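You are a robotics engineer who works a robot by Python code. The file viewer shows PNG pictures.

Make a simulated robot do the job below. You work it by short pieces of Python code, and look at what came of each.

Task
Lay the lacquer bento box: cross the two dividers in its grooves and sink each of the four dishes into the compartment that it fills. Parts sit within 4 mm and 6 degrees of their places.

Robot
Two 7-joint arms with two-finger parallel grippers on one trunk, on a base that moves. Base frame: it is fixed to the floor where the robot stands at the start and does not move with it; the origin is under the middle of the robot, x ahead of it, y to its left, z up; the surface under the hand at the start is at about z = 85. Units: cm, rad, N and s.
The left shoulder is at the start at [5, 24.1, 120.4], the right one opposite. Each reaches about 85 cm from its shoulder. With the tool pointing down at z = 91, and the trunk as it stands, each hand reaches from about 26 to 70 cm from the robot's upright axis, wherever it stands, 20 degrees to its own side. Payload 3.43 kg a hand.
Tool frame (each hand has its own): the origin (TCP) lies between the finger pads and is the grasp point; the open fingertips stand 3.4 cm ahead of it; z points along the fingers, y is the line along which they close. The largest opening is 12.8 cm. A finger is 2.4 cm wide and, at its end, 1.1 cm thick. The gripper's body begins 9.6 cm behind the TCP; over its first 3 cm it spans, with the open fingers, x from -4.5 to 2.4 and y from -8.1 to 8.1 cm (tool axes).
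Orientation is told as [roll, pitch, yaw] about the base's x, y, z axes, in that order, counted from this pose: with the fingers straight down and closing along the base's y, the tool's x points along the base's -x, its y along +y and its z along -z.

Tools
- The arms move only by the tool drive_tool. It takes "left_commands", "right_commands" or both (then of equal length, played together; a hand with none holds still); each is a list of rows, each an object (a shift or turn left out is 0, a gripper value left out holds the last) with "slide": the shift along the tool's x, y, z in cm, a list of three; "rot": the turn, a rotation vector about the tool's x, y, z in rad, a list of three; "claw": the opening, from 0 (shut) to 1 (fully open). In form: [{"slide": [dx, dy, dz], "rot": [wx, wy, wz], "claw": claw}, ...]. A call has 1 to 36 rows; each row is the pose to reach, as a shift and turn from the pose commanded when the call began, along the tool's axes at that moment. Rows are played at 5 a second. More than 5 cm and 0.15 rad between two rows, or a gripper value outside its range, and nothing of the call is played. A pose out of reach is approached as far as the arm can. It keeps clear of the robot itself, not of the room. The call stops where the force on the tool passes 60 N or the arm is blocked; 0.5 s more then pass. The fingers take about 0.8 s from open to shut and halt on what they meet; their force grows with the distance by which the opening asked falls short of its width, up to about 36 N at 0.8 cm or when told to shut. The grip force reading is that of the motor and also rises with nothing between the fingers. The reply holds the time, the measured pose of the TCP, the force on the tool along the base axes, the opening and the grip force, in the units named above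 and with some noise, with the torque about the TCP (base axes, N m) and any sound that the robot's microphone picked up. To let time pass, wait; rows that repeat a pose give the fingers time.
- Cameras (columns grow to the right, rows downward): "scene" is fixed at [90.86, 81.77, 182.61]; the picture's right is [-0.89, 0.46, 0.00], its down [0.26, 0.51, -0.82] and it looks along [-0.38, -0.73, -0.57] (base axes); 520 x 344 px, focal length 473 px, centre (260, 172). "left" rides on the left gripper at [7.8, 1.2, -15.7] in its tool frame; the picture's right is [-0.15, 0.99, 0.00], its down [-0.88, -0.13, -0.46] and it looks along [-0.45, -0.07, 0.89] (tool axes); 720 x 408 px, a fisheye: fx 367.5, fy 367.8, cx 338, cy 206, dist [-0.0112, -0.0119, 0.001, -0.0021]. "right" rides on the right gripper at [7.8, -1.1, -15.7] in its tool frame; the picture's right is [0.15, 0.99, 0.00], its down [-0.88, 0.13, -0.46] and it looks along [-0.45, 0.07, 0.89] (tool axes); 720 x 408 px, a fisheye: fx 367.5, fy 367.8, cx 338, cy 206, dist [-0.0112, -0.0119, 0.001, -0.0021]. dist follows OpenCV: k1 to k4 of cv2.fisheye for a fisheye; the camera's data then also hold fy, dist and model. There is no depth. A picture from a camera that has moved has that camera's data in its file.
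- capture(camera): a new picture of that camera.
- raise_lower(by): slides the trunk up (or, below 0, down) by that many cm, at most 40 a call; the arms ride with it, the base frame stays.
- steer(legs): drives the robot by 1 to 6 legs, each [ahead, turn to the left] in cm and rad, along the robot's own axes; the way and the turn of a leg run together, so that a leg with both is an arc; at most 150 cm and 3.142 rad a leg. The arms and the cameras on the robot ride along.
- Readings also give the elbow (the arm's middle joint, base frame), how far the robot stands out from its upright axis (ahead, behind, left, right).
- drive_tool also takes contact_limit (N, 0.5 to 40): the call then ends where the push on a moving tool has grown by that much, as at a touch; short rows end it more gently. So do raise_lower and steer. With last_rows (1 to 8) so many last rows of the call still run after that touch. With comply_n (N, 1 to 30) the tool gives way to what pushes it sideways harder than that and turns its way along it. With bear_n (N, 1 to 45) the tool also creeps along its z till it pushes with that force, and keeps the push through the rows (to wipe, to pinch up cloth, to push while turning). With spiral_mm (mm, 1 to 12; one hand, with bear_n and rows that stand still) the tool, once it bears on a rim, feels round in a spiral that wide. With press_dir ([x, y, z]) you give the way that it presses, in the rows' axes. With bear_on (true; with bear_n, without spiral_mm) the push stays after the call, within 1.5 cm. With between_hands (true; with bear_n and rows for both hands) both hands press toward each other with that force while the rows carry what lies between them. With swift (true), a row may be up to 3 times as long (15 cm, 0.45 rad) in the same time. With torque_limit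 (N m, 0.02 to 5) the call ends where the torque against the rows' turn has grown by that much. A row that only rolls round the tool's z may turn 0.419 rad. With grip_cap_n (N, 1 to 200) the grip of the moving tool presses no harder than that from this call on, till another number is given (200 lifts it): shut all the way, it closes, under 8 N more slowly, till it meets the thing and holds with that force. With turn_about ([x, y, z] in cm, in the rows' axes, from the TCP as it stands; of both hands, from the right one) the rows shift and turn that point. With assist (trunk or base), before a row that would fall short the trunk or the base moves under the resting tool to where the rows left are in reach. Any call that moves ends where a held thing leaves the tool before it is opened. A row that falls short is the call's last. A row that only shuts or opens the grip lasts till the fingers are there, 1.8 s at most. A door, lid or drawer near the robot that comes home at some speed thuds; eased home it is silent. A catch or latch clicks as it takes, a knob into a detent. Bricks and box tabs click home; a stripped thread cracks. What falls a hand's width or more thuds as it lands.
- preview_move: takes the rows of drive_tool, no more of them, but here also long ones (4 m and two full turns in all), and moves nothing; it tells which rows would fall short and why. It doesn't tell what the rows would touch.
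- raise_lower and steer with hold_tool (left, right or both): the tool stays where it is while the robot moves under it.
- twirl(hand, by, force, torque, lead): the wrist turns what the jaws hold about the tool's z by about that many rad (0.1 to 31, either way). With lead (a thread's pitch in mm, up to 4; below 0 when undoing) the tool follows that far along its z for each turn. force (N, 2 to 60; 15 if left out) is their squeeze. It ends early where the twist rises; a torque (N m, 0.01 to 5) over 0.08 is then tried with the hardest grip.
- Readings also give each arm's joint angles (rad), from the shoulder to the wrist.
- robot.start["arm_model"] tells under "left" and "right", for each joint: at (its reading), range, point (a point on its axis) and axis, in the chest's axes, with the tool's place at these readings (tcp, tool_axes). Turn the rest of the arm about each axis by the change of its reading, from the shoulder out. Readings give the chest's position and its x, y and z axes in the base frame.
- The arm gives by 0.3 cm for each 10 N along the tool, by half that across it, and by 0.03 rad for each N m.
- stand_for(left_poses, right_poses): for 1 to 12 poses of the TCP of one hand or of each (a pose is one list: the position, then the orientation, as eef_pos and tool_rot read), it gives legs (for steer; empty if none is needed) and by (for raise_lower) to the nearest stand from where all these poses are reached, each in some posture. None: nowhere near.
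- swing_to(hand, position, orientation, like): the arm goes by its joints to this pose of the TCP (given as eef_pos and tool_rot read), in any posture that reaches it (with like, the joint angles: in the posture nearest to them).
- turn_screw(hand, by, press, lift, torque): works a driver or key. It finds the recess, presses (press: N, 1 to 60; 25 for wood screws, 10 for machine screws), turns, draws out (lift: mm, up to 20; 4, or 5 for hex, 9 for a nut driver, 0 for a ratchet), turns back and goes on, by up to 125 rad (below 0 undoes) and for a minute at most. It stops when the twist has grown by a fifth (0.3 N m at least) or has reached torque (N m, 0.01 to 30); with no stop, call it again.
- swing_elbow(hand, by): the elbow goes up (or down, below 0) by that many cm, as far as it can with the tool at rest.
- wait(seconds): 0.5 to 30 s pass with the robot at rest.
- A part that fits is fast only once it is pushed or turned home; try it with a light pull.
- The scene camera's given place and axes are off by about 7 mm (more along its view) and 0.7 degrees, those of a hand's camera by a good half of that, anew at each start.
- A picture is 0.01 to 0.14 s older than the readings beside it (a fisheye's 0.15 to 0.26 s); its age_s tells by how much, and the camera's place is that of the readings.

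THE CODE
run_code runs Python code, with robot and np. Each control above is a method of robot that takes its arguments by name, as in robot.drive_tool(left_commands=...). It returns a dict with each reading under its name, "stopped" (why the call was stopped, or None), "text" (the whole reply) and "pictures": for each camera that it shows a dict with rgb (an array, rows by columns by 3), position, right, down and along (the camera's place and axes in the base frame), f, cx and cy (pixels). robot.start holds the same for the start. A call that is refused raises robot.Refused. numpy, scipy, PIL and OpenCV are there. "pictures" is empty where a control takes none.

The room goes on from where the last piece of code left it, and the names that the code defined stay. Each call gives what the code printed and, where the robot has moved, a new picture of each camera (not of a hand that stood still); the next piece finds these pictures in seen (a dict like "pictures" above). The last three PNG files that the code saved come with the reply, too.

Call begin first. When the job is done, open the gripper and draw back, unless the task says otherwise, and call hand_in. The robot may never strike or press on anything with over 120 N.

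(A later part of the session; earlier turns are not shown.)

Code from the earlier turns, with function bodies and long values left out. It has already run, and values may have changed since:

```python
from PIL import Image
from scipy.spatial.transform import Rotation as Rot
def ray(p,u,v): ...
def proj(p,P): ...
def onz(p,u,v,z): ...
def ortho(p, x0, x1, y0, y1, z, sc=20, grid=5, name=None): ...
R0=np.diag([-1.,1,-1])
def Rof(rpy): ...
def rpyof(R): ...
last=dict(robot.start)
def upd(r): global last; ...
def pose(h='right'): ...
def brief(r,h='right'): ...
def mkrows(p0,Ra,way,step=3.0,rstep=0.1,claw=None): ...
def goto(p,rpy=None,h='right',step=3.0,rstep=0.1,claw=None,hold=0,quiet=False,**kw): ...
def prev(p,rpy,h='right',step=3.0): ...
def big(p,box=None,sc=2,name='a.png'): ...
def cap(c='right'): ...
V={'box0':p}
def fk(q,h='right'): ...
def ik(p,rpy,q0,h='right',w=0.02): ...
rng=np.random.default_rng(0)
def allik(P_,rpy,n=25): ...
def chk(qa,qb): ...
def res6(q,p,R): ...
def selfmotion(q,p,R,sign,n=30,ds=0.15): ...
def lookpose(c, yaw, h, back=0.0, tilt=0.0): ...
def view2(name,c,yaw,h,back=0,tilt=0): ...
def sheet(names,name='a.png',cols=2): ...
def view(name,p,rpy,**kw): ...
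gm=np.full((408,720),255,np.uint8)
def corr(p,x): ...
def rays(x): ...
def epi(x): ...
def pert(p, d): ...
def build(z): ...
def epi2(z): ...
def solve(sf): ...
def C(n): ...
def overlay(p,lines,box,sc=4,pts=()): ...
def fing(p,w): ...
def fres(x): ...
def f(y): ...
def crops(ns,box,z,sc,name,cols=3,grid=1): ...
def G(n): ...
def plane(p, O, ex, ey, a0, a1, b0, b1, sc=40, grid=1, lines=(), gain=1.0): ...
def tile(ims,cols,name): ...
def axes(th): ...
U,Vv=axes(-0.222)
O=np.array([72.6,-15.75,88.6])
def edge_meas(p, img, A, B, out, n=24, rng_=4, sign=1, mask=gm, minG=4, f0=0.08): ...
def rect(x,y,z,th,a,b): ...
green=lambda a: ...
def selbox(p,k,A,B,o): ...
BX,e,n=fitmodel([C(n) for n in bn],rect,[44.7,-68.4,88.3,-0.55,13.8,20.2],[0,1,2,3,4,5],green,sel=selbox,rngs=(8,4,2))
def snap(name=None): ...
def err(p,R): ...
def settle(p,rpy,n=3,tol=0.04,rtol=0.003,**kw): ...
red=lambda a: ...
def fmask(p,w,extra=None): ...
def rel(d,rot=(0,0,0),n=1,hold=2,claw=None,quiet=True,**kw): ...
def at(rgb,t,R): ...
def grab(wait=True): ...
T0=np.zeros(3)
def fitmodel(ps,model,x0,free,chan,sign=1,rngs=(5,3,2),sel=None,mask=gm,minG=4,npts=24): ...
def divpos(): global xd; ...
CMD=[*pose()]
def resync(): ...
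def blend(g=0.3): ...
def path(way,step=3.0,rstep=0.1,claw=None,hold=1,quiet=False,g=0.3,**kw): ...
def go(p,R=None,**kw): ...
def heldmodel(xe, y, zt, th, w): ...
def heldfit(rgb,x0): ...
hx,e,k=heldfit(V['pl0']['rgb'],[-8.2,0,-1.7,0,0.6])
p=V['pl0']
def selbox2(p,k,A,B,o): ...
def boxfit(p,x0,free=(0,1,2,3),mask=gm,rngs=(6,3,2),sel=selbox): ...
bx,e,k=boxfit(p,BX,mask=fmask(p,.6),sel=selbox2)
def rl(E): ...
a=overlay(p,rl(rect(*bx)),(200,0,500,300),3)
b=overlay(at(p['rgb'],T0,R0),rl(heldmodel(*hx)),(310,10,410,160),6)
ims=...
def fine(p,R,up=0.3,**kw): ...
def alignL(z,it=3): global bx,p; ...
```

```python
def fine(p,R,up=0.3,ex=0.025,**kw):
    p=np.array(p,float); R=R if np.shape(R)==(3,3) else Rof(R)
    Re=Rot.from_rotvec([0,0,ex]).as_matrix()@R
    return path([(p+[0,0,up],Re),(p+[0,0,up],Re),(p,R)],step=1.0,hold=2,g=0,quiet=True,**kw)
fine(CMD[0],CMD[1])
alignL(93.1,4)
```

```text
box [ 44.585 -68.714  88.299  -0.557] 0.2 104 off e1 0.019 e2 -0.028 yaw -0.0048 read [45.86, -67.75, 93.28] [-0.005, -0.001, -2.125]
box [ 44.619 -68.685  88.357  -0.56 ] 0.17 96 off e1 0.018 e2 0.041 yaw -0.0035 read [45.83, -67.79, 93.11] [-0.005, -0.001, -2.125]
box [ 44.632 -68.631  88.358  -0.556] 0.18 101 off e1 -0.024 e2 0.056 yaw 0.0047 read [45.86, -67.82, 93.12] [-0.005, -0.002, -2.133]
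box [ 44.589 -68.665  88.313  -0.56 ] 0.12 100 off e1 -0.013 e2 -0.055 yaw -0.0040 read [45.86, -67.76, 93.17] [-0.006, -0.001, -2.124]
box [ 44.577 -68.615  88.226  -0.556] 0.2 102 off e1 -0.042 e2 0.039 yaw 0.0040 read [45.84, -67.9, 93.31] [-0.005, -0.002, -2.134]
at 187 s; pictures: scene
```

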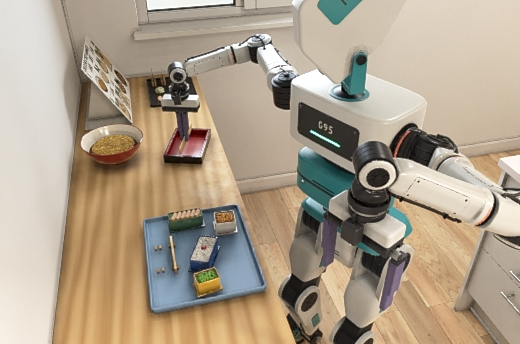

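```python
def errL():
    global bx,p
    p=at(grab(False),*CMD)
    bx,e,k=boxfit(p,bx,mask=fmask(p,.6),sel=selbox2,rngs=(4,2))
    a1,a2=axes(bx[3]); T=bx[:3]+0.69*a1+1.40*a2; yaw=bx[3]-np.pi/2
    d=T-CMD[0]; dy=(yaw-rpyof(CMD[1])[2])
    return d@a1-8.2*dy,d@a1+11*dy,d@a2,dy,T,yaw
Ts=[]
for i in range(14):
    upd(robot.wait(seconds=0.5))
    en,ef,el,dy,T,yaw=errL(); Ts.append(np.r_[T[:2],yaw]); print(i,'near %.3f far %.3f len %.3f yaw %.4f'%(en,ef,el,dy),bx[2].round(2))
    if max(abs(en),abs(ef))<.042 and abs(el)<.045: break
    m=np.mean(Ts,0)
    fine([m[0]+rng.uniform(-.04,.04),m[1]+rng.uniform(-.04,.04),93.1],[0,rng.uniform(-.004,.004),m[2]+rng.uniform(-.002,.002)],ex=0)
```

```text
0 near -0.075 far 0.002 len 0.041 yaw 0.0040 88.22
1 near -0.072 far 0.008 len -0.068 yaw 0.0042 88.32
2 near 0.067 far -0.036 len 0.065 yaw -0.0054 88.3
3 near 0.052 far -0.039 len 0.056 yaw -0.0047 88.32
4 near 0.051 far -0.039 len 0.069 yaw -0.0047 88.34
5 near -0.021 far 0.047 len 0.048 yaw 0.0036 88.3
6 near 0.031 far 0.112 len 0.033 yaw 0.0042 88.35
7 near 0.038 far 0.107 len -0.091 yaw 0.0036 88.35
8 near 0.040 far 0.132 len -0.074 yaw 0.0048 88.37
9 near -0.056 far 0.035 len -0.083 yaw 0.0047 88.33
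10 near 0.067 far -0.020 len -0.036 yaw -0.0045 88.3
11 near 0.063 far -0.035 len -0.067 yaw -0.0051 88.31
12 near -0.009 far 0.076 len -0.038 yaw 0.0044 88.31
13 near -0.036 far 0.046 len -0.067 yaw 0.0042 88.34
at 209 s; pictures: scene
```

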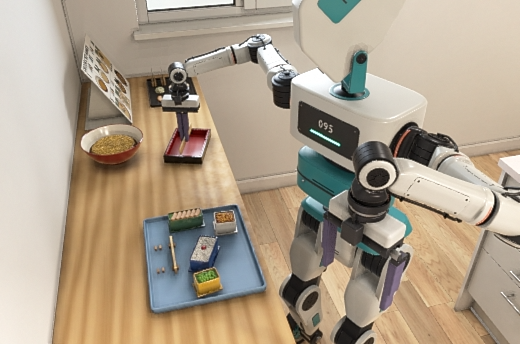

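```python
r=go([CMD[0][0],CMD[0][1],91.3],step=0.15,contact_limit=3,g=0); print(r['text'])
p=at(grab(),*CMD); brief(last); big(p,(170,0,560,320),3,'a.png')
```

```text
t 211.8 stop None pos [45.87, -67.75, 91.33] rot [-0.004, 0.0, -2.123] F [0.1, -0.1, -0.4] T [0.0, 0.02, -0.04] w 0.49 gf 22.4
clock: 211.8
left_eef_pos: [46.9, 35.25, 117.02]
left_tool_rot: [0.001, 0.0, 0.23]
left_force: [0.4, -0.7, -0.1]
left_ft_torque: [0.0, 0.03, -0.01]
left_gripper_width: 12.78
left_finger_force: 0.0
left_joint angles: [1.955, 1.072, -1.456, 1.737, -1.297, 1.979, -2.409]
left_elbow: [22.11, 46.76, 128.33]
right_eef_pos: [45.87, -67.75, 91.33]
right_tool_rot: [-0.004, 0.0, -2.123]
right_force: [0.1, -0.1, -0.4]
right_ft_torque: [0.0, 0.02, -0.04]
right_gripper_width: 0.49
right_finger_force: 22.4
right_joint angles: [1.456, 2.072, -1.74, 1.63, 1.614, -1.3, 1.902]
right_elbow: [18.36, -59.61, 123.02]
right joints allow a turn about the tool's z of: [1.047, -4.887]
trunk travel left (down, up): [-38.6, 1.5]
robot x, y, heading: [13.87, -6.97, 0.232]
stands out: [46.7, 28.0, 56.8, 73.0]
chest position: [13.9, -6.92, 121.73]
chest axes: [[0.973, 0.2307, 0.0], [-0.2307, 0.973, 0.0], [0.0, 0.0, 1.0]]
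t 212.3 stop None pos [45.87, -67.75, 91.35] rot [-0.004, 0.002, -2.123] F [0.9, 0.8, -0.2] T [0.01, -0.02, 0.0] w 0.49 gf 22.5
at 212 s; pictures: scene, right, a.png
```

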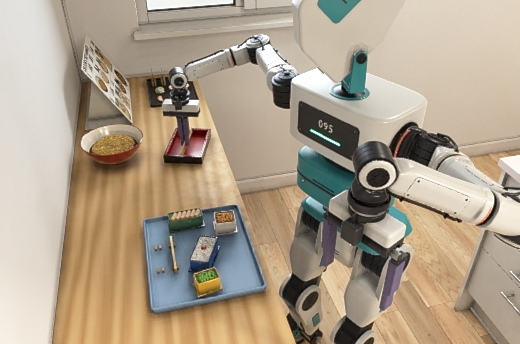

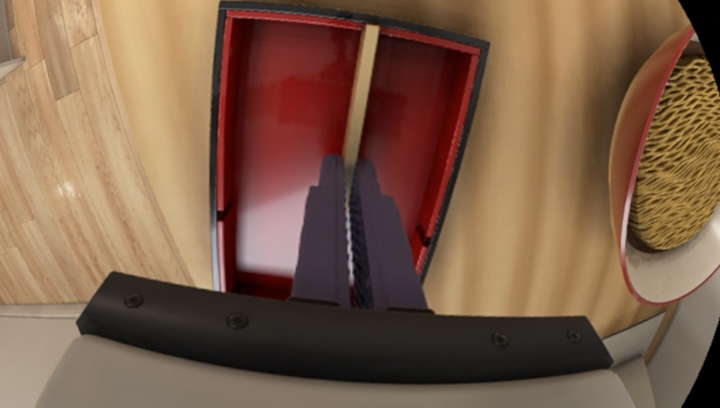

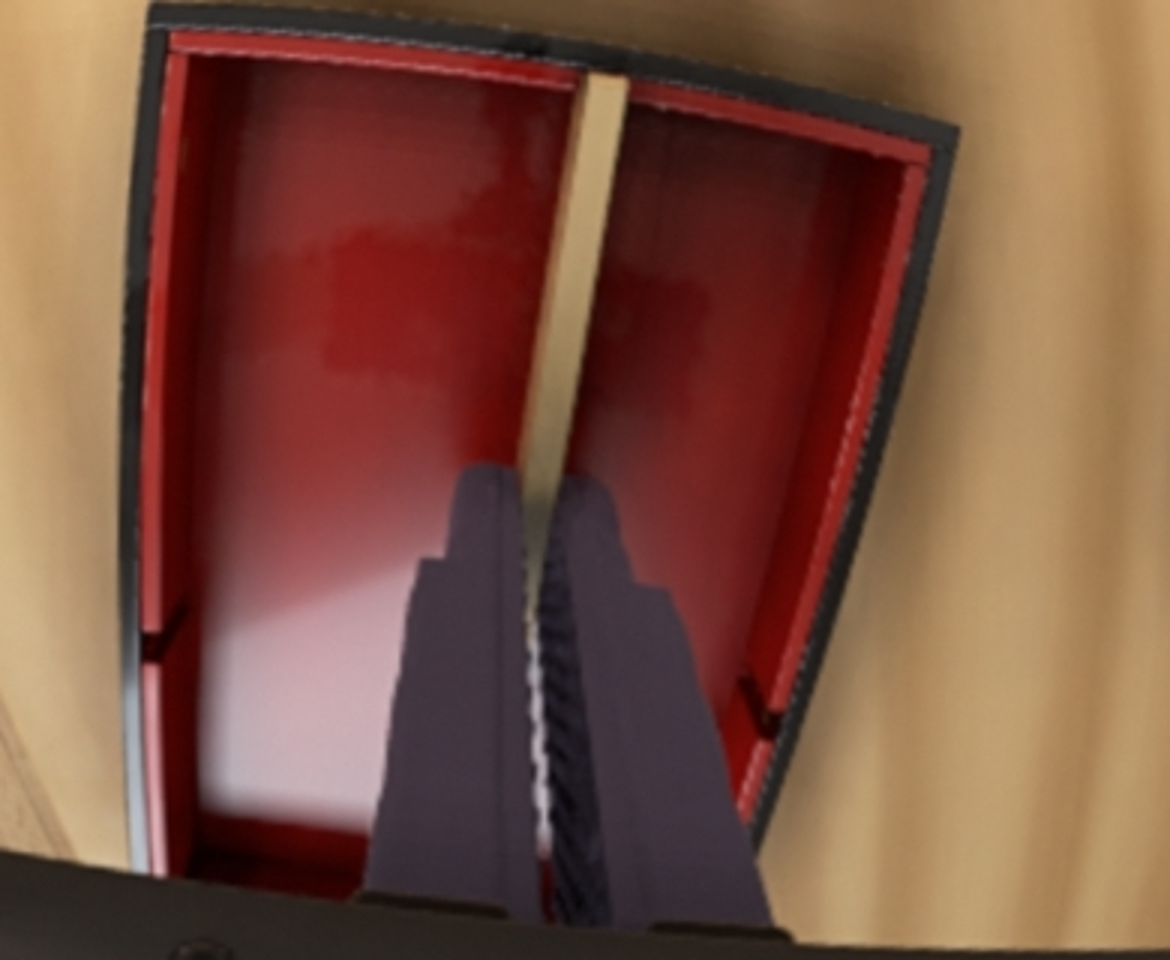

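```python
r=go([CMD[0][0],CMD[0][1],89.5],step=0.12,contact_limit=4,g=0)
p=at(grab(),*CMD); brief(last); print(heldfit(p['rgb'],hx)); print(boxfit(p,bx,mask=fmask(p,.6),sel=selbox2)); big(p,(170,0,560,320),3,'a.png')
```

```text
t 215.1 stop stopped in row 11 (right hand): the force on the tool changed by as much as was asked; the commanded pose now lies on the row's line, as far along as the tool got pos [45.85, -67.93, 90.45] rot [-0.004, 0.002, -2.123] F [-0.3, -0.2, -0.5] T [0.09, -0.02, 0.02] w 0.49 gf 21.8
t 215.6 stop None pos [45.85, -67.93, 90.45] rot [-0.004, 0.002, -2.123] F [-0.2, 0.7, -0.2] T [0.03, -0.05, 0.01] w 0.49 gf 22.1
(array([-8.065, -0.023, -1.7  , -0.002,  0.6  ]), np.float64(0.11291475417559232), 56)
(array([ 44.505, -68.69 ,  88.447,  -0.555,  13.798,  20.218]), np.float64(0.11572672428533862), 89)
at 216 s; pictures: scene, right, a.png
```

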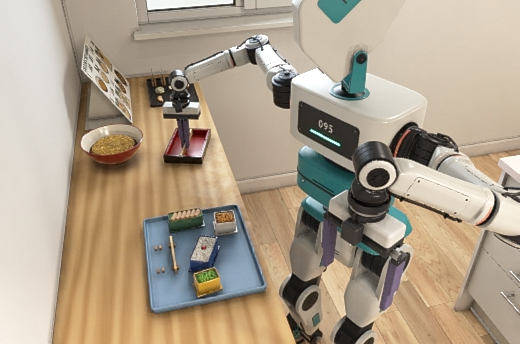

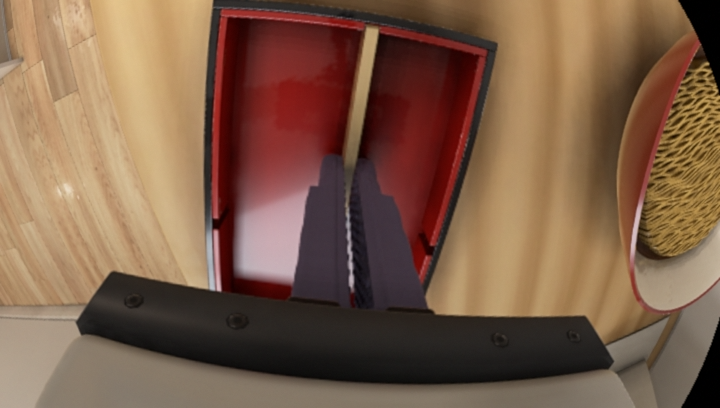

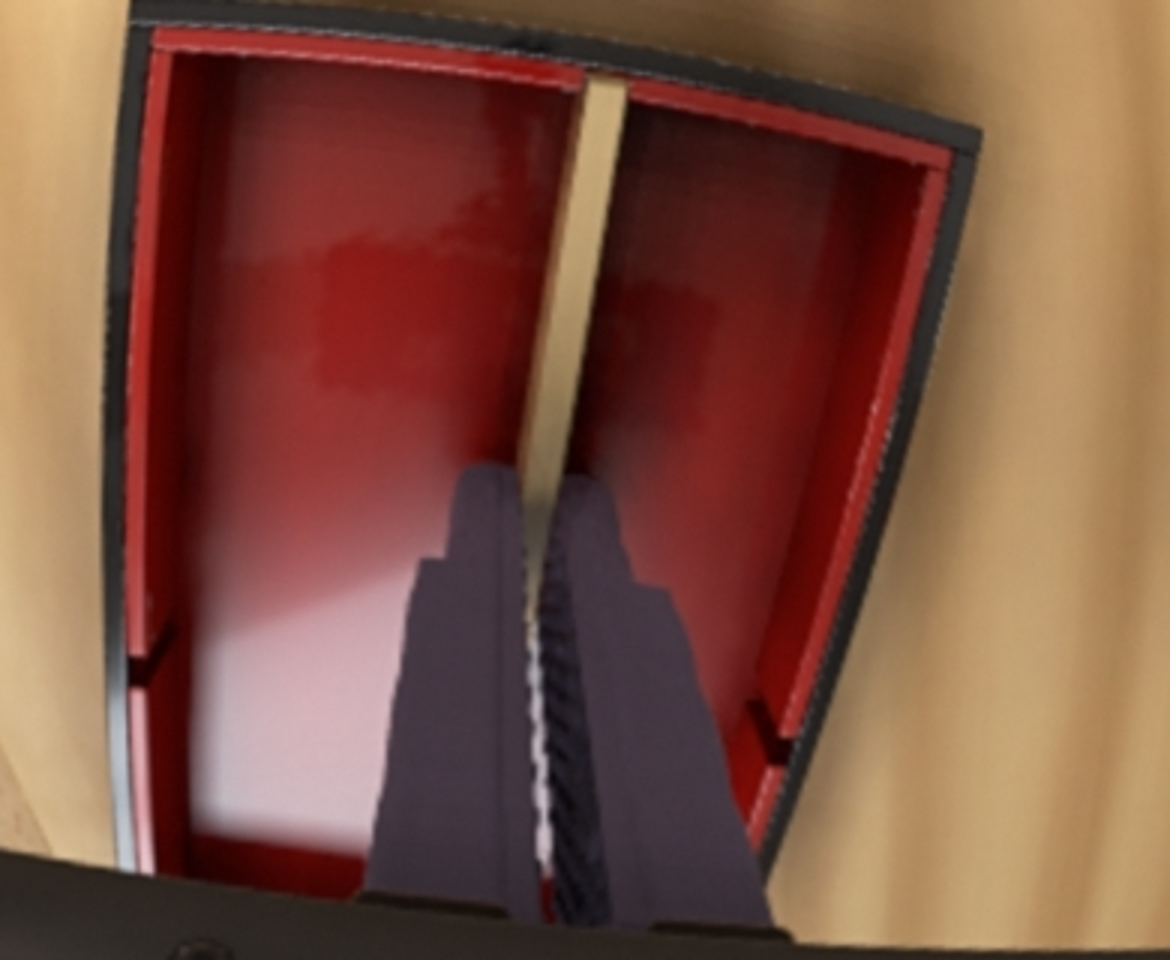

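```python
sc_=robot.capture(camera='scene')['pictures']['scene']
big(sc_,(150,110,225,175),12,'a.png')
ims=[plane(at(q,T0,R0),[0,0,-1.7],[0,1,0],[1,0,0],-1.5,1.5,-9,4,80,grid=.5,gain=1.3) for q in (V['pl0']['rgb'],p['rgb'])]
tile(ims,2,'b.png')
```

```text
at 216 s; pictures: a.png, b.png
```

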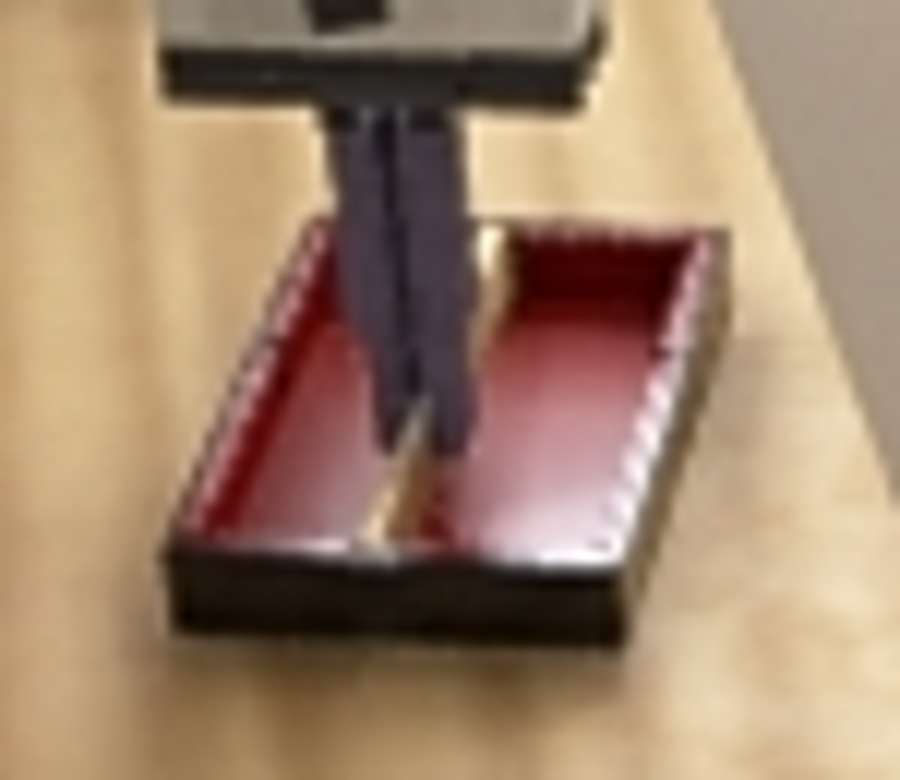

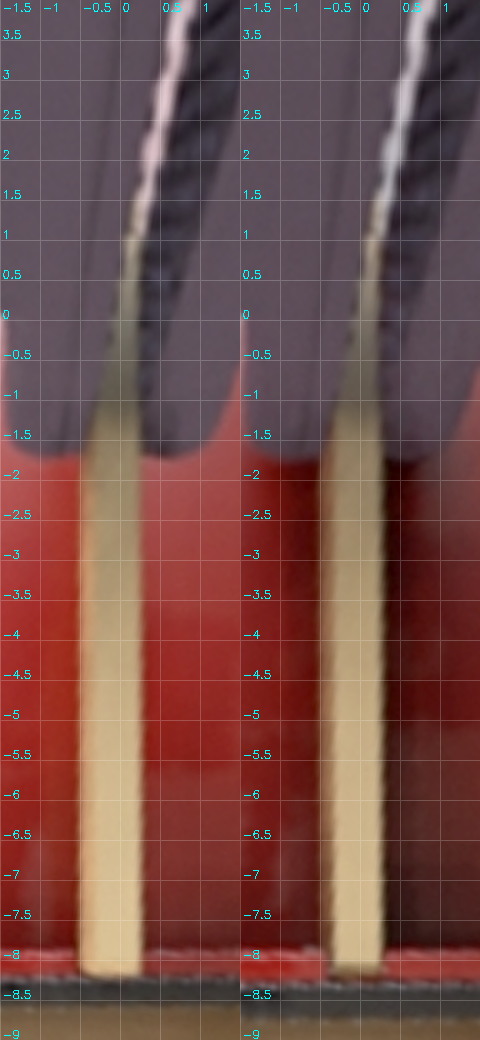

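```python
go(CMD[0],claw=0.19,hold=4,g=0)
go(CMD[0]+[0,0,6],step=1.5,contact_limit=5)
go([44.5,-68.7,102],[0,0,-0.555],claw=1.0,rstep=0.12)
p=at(grab(),*CMD); V['afterL']=p
bx,e,k=boxfit(p,BX); print(bx,e,k); a1,a2=axes(bx[3])
tile([plane(p,bx[:3],-a2,a1,-11,11,-8,8,55,gain=1.3)],1,'a.png')
```

```text
t 217.1 stop None pos [45.84, -67.93, 90.45] rot [-0.004, 0.002, -2.123] F [-1.0, 0.0, -0.5] T [0.03, -0.02, 0.03] w 2.39 gf 0.1
t 220.0 stop None pos [45.83, -67.89, 96.21] rot [-0.002, 0.001, -2.122] F [-0.6, -0.1, 0.4] T [0.01, -0.05, 0.02] w 2.39 gf 0.1
t 223.3 stop None pos [44.54, -68.57, 102.02] rot [0.0, -0.002, -0.556] F [-0.7, 0.6, 1.4] T [0.0, -0.02, -0.02] w 12.78 gf 0.0
[ 44.488 -68.738  88.535  -0.552  13.798  20.218] 0.11735001865350093 101
at 224 s; pictures: scene, right, a.png
```

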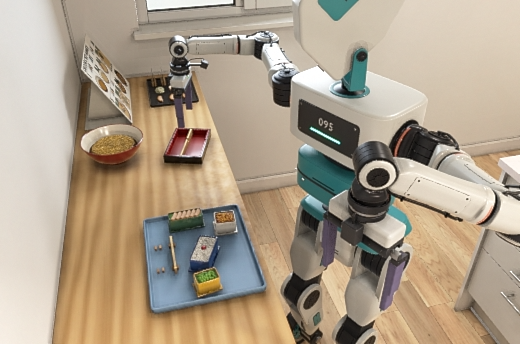

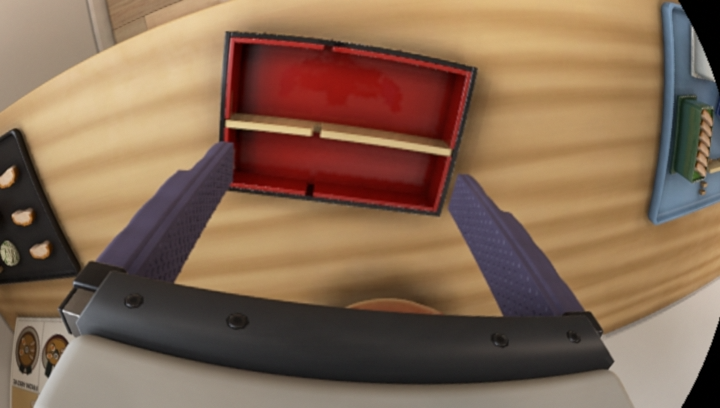

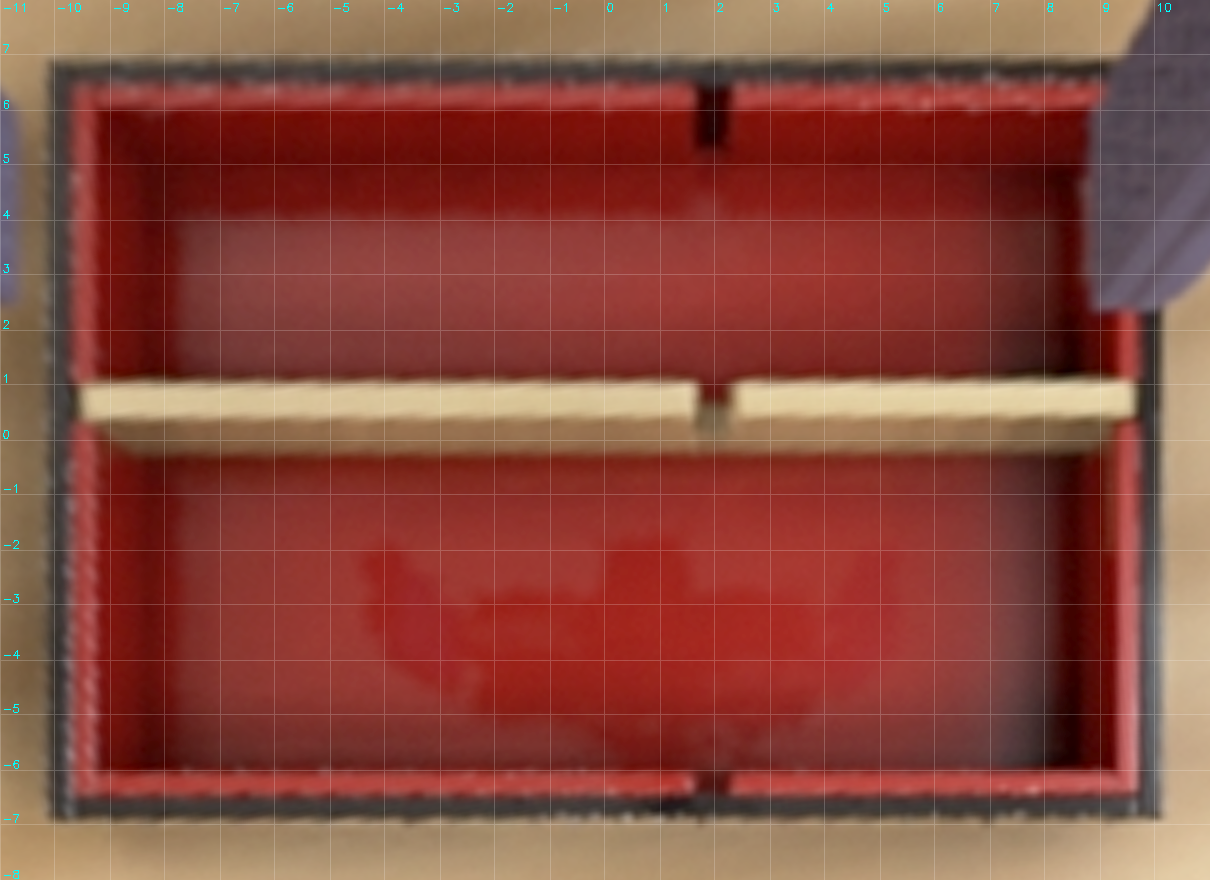

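```python
GS=O-3.88*U+1.4*Vv
go([58,-42,103],[0,0,0.4],claw=0.19)
go([GS[0],GS[1],101],[0,0,1.347])
go([GS[0],GS[1],94.5],[0,0,1.347],step=1.5,contact_limit=4)
p=at(grab(),*CMD)
SC_=O-3.88*U
xs,e,k=fitmodel([p],rect,[SC_[0],SC_[1],88.65,1.347,12.78,0.62],[0,1,3],red,sign=-1,mask=fmask(p,2.46),rngs=(6,2.5,2.5)); print(xs,e,k)
t,R=CMD; print(R.T@(xs[:3]-t))
tile([plane(p,[t[0],t[1],88.65],R[:,1],-R[:,0],-6,6,-10,6,50,lines=[([(0,-10),(0,6)],(255,0,0))])],1,'a.png')
```

```text
t 226.4 stop None pos [58.17, -41.89, 102.98] rot [-0.004, 0.005, 0.396] F [0.2, -0.3, -0.8] T [-0.03, 0.02, 0.0] w 6.79 gf 0.1
t 229.3 stop None pos [69.18, -13.67, 100.97] rot [-0.001, 0.0, 1.345] F [0.9, 0.3, 0.4] T [0.0, -0.02, 0.0] w 2.39 gf 0.1
t 232.3 stop None pos [69.35, -13.6, 94.48] rot [0.001, 0.0, 1.345] F [0.3, -0.5, -0.5] T [-0.01, 0.04, 0.0] w 2.39 gf 0.1
[ 68.826 -14.766  88.65    1.35   12.78    0.62 ] 0.20641051650362627 61
[1.266 0.084 5.844]
at 233 s; pictures: scene, right, a.png
```

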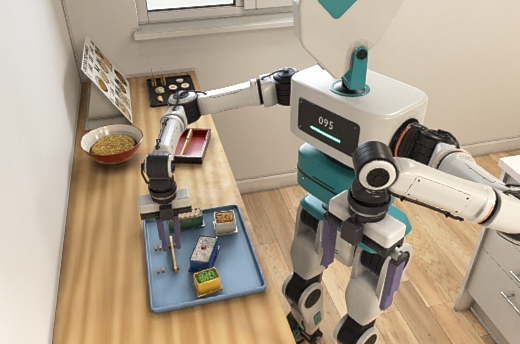

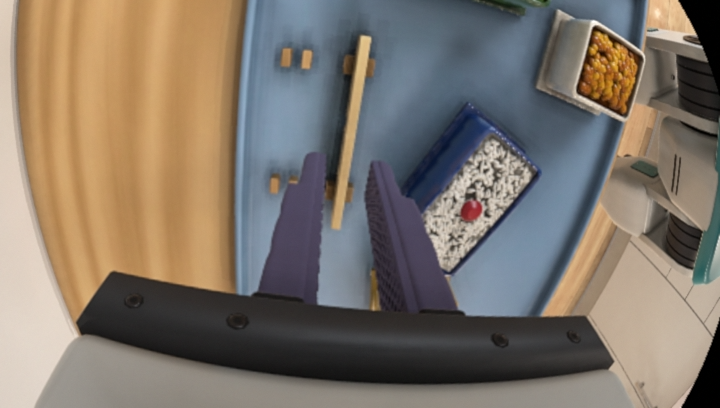

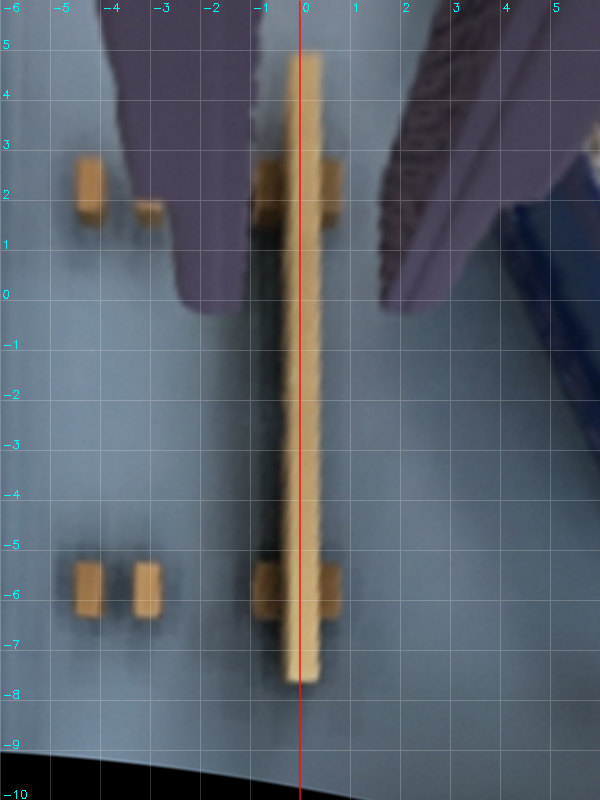

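```python
d1,d2=axes(xs[3]); GS=xs[:3]+1.4*d1
go([GS[0],GS[1],93],[0,0,xs[3]],g=0)
go([GS[0],GS[1],90.4],step=0.6,contact_limit=4,g=0)
p=at(grab(),*CMD)
xs,e,k=fitmodel([p],rect,xs,[0,1,3],red,sign=-1,mask=fmask(p,2.46),rngs=(6,2.5,2.5)); d=CMD[1].T@(xs[:3]-CMD[0]); print(xs,e,k,d)
if abs(d[1])>0.07: go(CMD[0]+CMD[1][:,1]*d[1],g=0)
go(CMD[0],claw=0.0,hold=7,grip_cap_n=20,g=0)
go(CMD[0]+[0,0,3.5],step=.5,contact_limit=8,g=0)
V['heldS']=at(grab(),T0,R0); brief(last)
hs,e,k=fitmodel([V['heldS']],heldmodel,[-7.8,-0.03,-1.72,0,0.6],[0,1,3],red,sign=-1,rngs=(5,2.5),mask=None); print(hs,e,k)
```

```text
t 233.4 stop None pos [69.3, -13.36, 93.09] rot [0.001, 0.0, 1.345] F [-0.1, 0.3, -0.2] T [0.01, 0.01, -0.01] w 2.39 gf 0.0
t 234.9 stop None pos [69.19, -13.29, 90.34] rot [0.001, 0.0, 1.345] F [0.3, 0.6, -0.2] T [0.02, 0.01, -0.01] w 2.39 gf 0.1
[ 68.805 -14.856  88.65    1.353  12.78    0.62 ] 0.39762055108141253 61 [1.492 0.001 1.75 ]
t 238.2 stop None pos [69.21, -13.34, 90.32] rot [-0.002, 0.0, 1.352] F [-0.1, 0.5, 0.2] T [0.02, 0.03, 0.0] w 0.51 gf 22.5
t 240.0 stop None pos [68.97, -13.39, 93.76] rot [-0.001, 0.002, 1.35] F [-0.4, -0.2, 0.5] T [0.02, 0.01, 0.01] w 0.51 gf 22.3
t 240.5 stop None pos [68.99, -13.35, 93.76] rot [0.001, -0.002, 1.351] F [-0.5, 0.5, -0.7] T [0.0, 0.01, -0.01] w 0.51 gf 22.2
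[-7.858 -0.019 -1.72   0.001  0.6  ] 0.15800850762305002 56
at 241 s; pictures: scene, right
```

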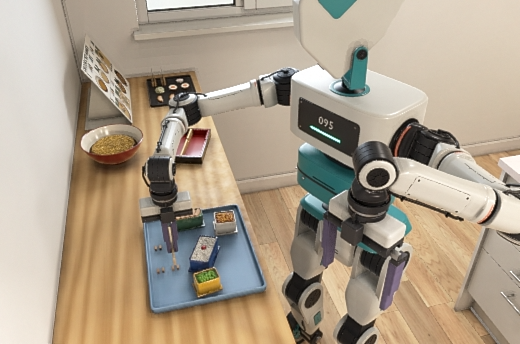

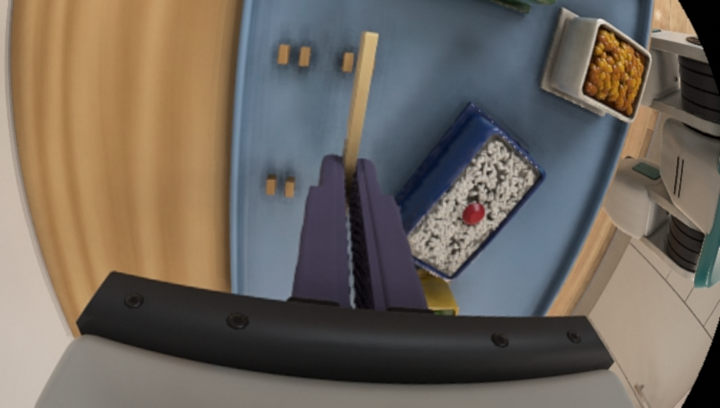

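```python
BX=np.r_[44.5,-68.7,88.45,-0.555,BX[4:]]; e1,e2=axes(BX[3])
TS=BX[:3]-1.48*e1-1.98*e2; ys=BX[3]+np.pi
go([CMD[0][0],CMD[0][1],101],[0,0,1.349])
go([55,-45,101],[0,0,1.9])
go([TS[0],TS[1],99],[0,0,ys])
go([TS[0],TS[1],93.3],[0,0,ys],step=1.2,contact_limit=4)
print(last['right_joint angles'])
bx=BX.copy()
def errS(rngs=(4,2)):
    global bx,p
    p=at(grab(),*CMD)
    bx,e,k=boxfit(p,bx,mask=fmask(p,.6),rngs=rngs)
    a1,a2=axes(bx[3]); T=bx[:3]-1.48*a1-1.98*a2; yaw=bx[3]+np.pi
    d=T-CMD[0]; dy=(yaw-rpyof(CMD[1])[2])
    return d@a2+7.86*dy,d@a2-4.9*dy,d@a1,dy,T,yaw,e,k
print(errS((8,4,2)),bx); print(heldfit(p['rgb'],hs))
Image.fromarray(overlay(p,rl(rect(*bx)),(130,0,600,310),2.8)).save('a.png')
```

```text
t 241.5 stop None pos [69.1, -13.32, 100.98] rot [0.001, -0.002, 1.351] F [0.3, 0.2, -0.1] T [0.01, -0.01, -0.02] w 0.51 gf 22.9
t 244.5 stop None pos [55.05, -44.72, 101.04] rot [0.002, 0.004, 1.9] F [-0.1, 0.8, 0.2] T [-0.01, -0.02, 0.01] w 0.51 gf 22.2
t 247.1 stop None pos [42.06, -69.48, 99.07] rot [0.007, 0.002, 2.586] F [-0.1, 0.3, 0.0] T [-0.03, -0.02, -0.01] w 0.51 gf 22.1
t 249.8 stop None pos [42.01, -69.65, 93.33] rot [-0.002, 0.002, 2.585] F [0.1, -0.8, -0.5] T [0.0, -0.01, 0.0] w 0.51 gf 22.4
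[1.367, 2.178, -1.682, 1.649, 1.67, -1.283, -2.902]
(np.float64(0.15717212665455677), np.float64(0.10740719463054749), np.float64(0.12601743908332477), np.float64(0.003900073042633956), array([ 42.316, -69.575,  88.412]), np.float64(2.5900153508455634), np.float64(0.14515271043140854), 130) [ 44.614 -68.665  88.412  -0.552  13.798  20.218]
(array([-7.848, -0.018, -1.72 , -0.001,  0.6  ]), np.float64(0.17143371266090646), 56)
at 250 s; pictures: scene, right, a.png
```

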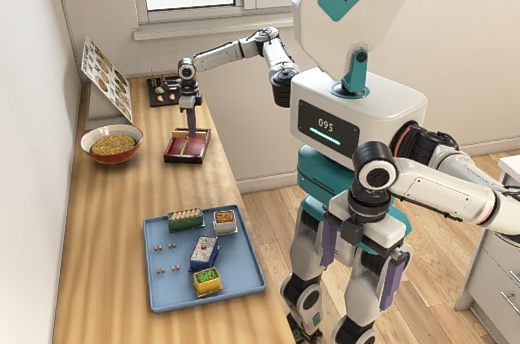

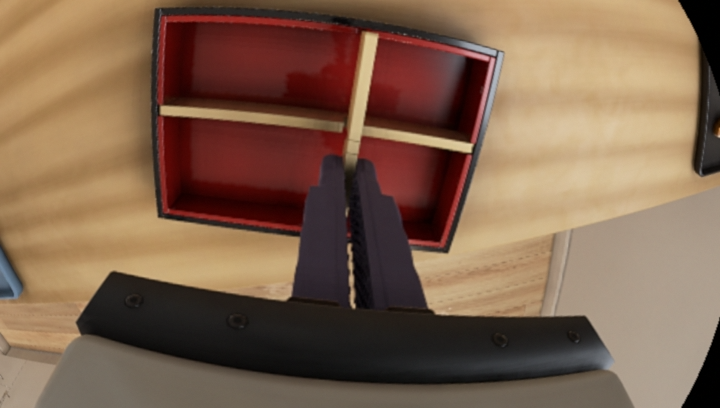

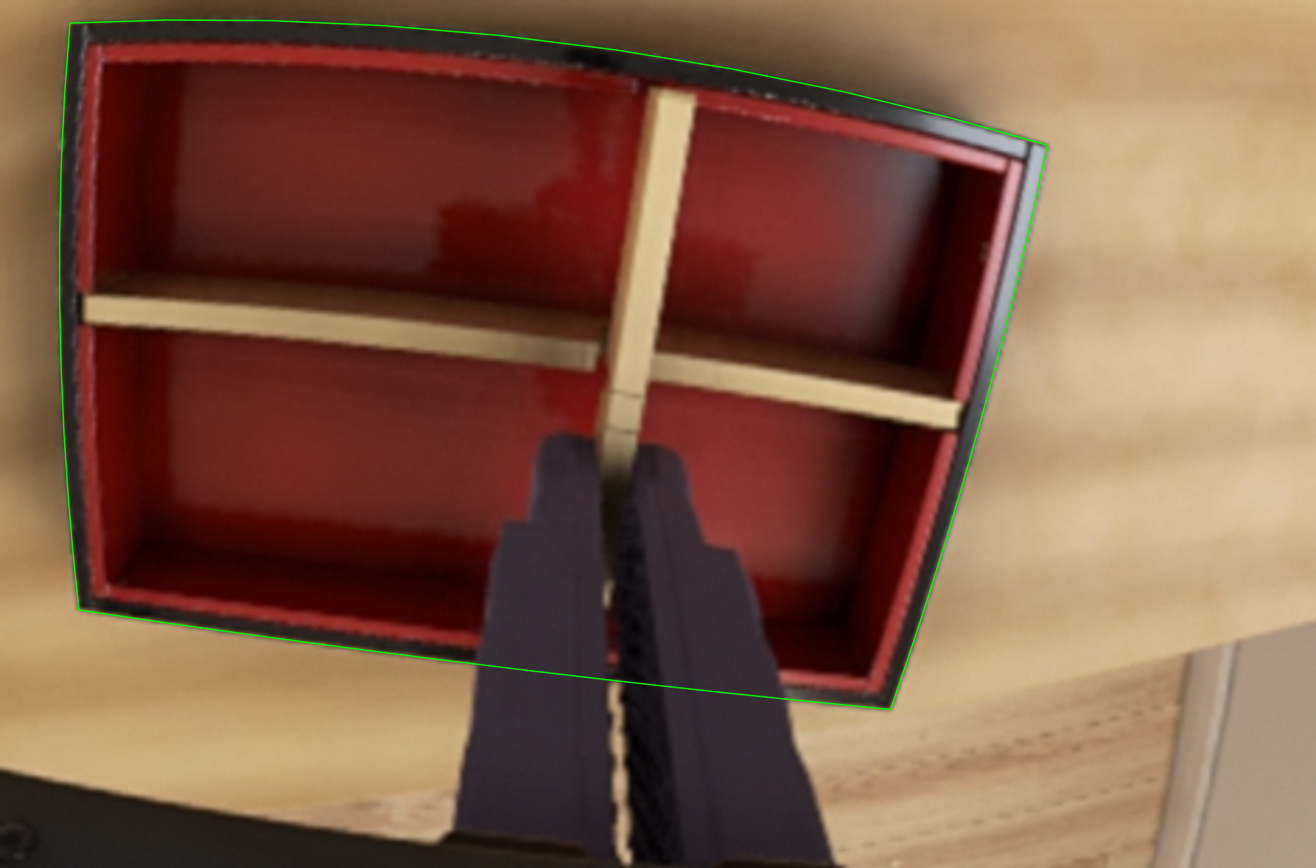

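```python
Ts=[];okS=False
for i in range(14):
    en,ef,el,dy,T,yaw,e,k=errS(); Ts.append(np.r_[T[:2],yaw]); print(i,'near %.3f far %.3f len %.3f yaw %.4f'%(en,ef,el,dy),bx[2].round(2),round(e,2))
    if max(abs(en),abs(ef))<.04 and abs(el)<.04: okS=True; break
    m=np.mean(Ts[-4:],0); j=0.04*(i>1)
    fine([m[0]+rng.uniform(-j,j),m[1]+rng.uniform(-j,j),93.1],[0,0,m[2]],ex=0)
if okS:
    r=go([CMD[0][0],CMD[0][1],89.6],step=0.13,contact_limit=3.5,g=0)
    p=at(grab(),*CMD); brief(last); big(p,(130,0,600,310),2.8,'a.png')
```

```text
0 near 0.159 far 0.114 len 0.133 yaw 0.0035 88.41 0.19
1 near -0.045 far -0.108 len -0.050 yaw 0.0049 88.37 0.15
2 near -0.041 far 0.011 len -0.048 yaw -0.0041 88.46 0.16
3 near -0.026 far 0.025 len -0.094 yaw -0.0039 88.5 0.16
4 near -0.034 far 0.022 len -0.091 yaw -0.0044 88.52 0.17
5 near -0.048 far 0.010 len -0.012 yaw -0.0045 88.47 0.14
6 near 0.005 far -0.036 len -0.024 yaw 0.0032 88.51 0.17
t 265.8 stop stopped in row 24 (right hand): the force on the tool changed by as much as was asked; the commanded pose now lies on the row's line, as far along as the tool got pos [42.23, -69.58, 90.32] rot [-0.001, 0.002, 2.584] F [0.0, 0.3, 0.2] T [0.02, -0.01, 0.02] w 0.51 gf 22.0
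t 266.3 stop None pos [42.23, -69.58, 90.32] rot [-0.001, 0.001, 2.585] F [-0.4, -0.9, 0.5] T [-0.01, -0.03, -0.03] w 0.51 gf 22.6
at 266 s; pictures: scene, right, a.png
```

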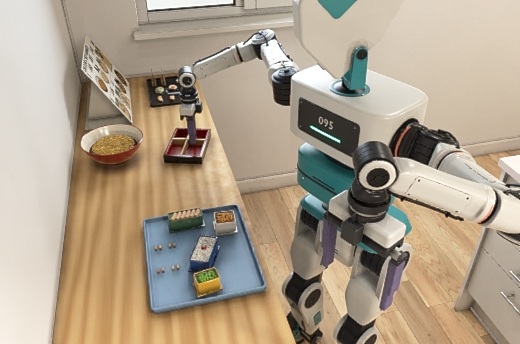

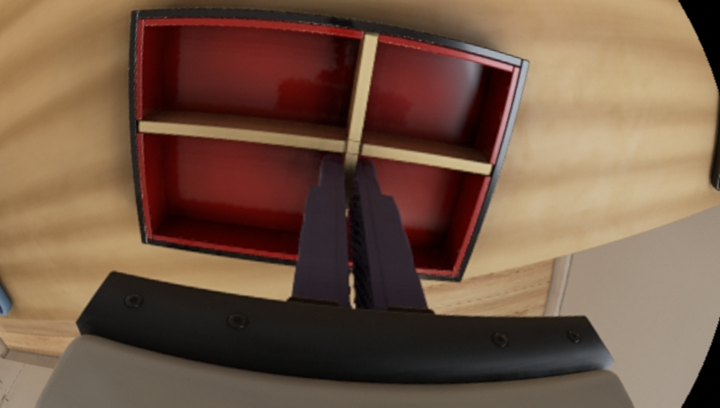

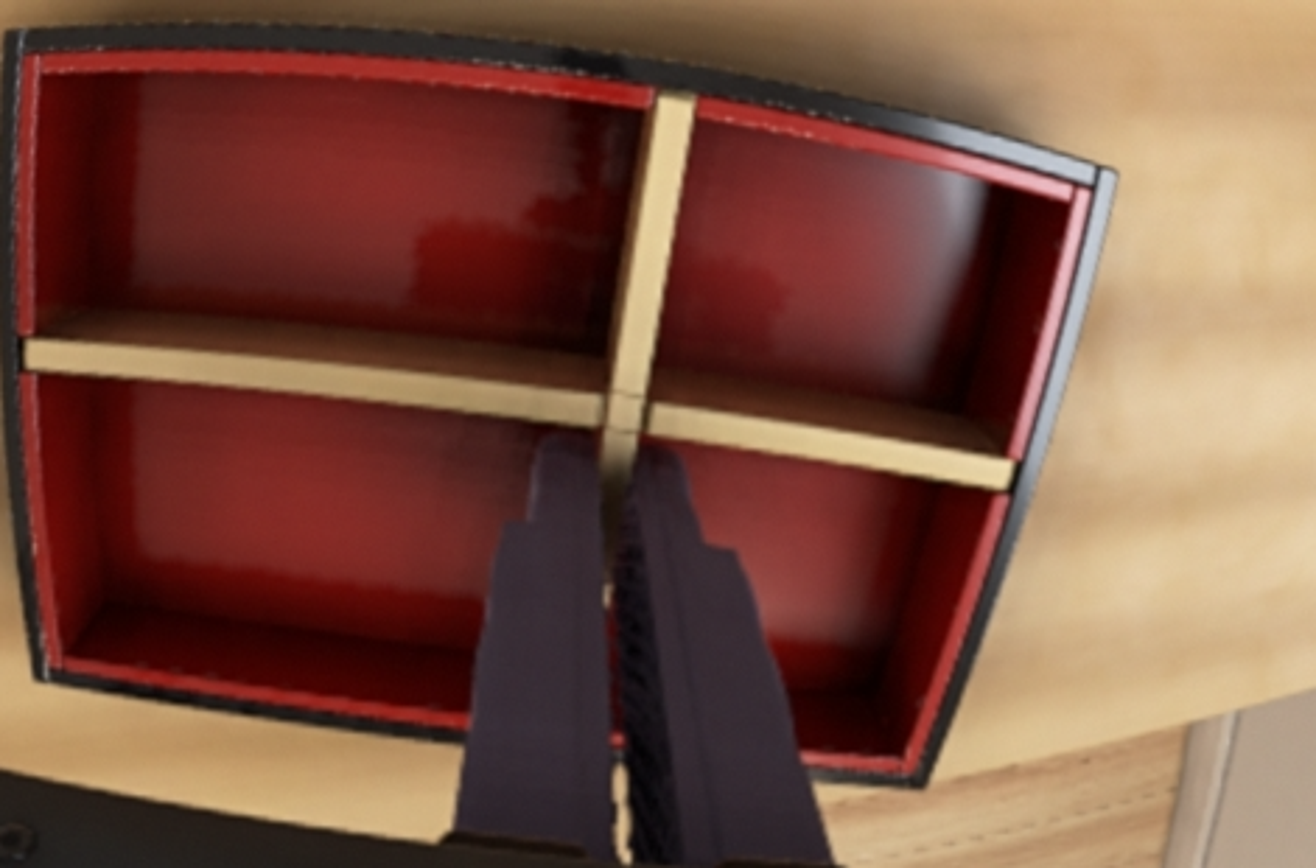

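```python
go(CMD[0],claw=0.19,hold=4,g=0)
go(CMD[0]+[0,0,6],step=1.5,contact_limit=5)
go([44.5,-68.7,103],[0,0,1.016],claw=1.0,rstep=0.12,grip_cap_n=200)
p=at(grab(),*CMD); V['afterS']=p
bx,e,k=boxfit(p,BX); print(bx,e,k); a1,a2=axes(bx[3])
tile([plane(p,bx[:3],-a2,a1,-11,11,-8,8,45,gain=1.3)],1,'a.png')
D0=dict(rice=(60.9,-9.9,0.89),white=(51.2,-19.7,-0.28),green=(60.7,-25.6,-0.16),yel=(63.3,-0.9,0.02))
def dishsheet(nm,z,ns,name,sc=32):
    x,y,th=D0[nm]; d1,d2=axes(th)
    return [plane(G(n),[x,y,z],d1,d2,-6.5,6.5,-4.5,4.5,sc,gain=1.3) for n in ns]
tile(dishsheet('rice',90.7,['c1','c4','c6','c13'],'')+dishsheet('white',90.7,['c1','c5','c7','c9'],'')+dishsheet('green',90.7,['c3','c7','c8','c2'],'')+dishsheet('yel',90.7,['c0','c1','c5','c7'],''),4,'b.png')
```

```text
t 267.9 stop None pos [42.23, -69.58, 90.32] rot [-0.001, 0.001, 2.585] F [-0.4, 0.6, -0.4] T [-0.01, -0.05, 0.03] w 2.4 gf 0.0
t 270.9 stop None pos [42.15, -69.59, 96.29] rot [-0.001, 0.002, 2.585] F [0.2, -0.6, 0.1] T [-0.01, 0.01, -0.02] w 2.4 gf 0.0
t 274.0 stop None pos [44.48, -68.72, 102.95] rot [-0.002, -0.002, 1.015] F [-0.7, -0.2, 0.6] T [0.01, -0.03, -0.01] w 12.76 gf 0.1
[ 44.496 -68.645  88.607  -0.558  13.798  20.218] 0.10842051504628063 143
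at 274 s; pictures: scene, right, a.png, b.png
```

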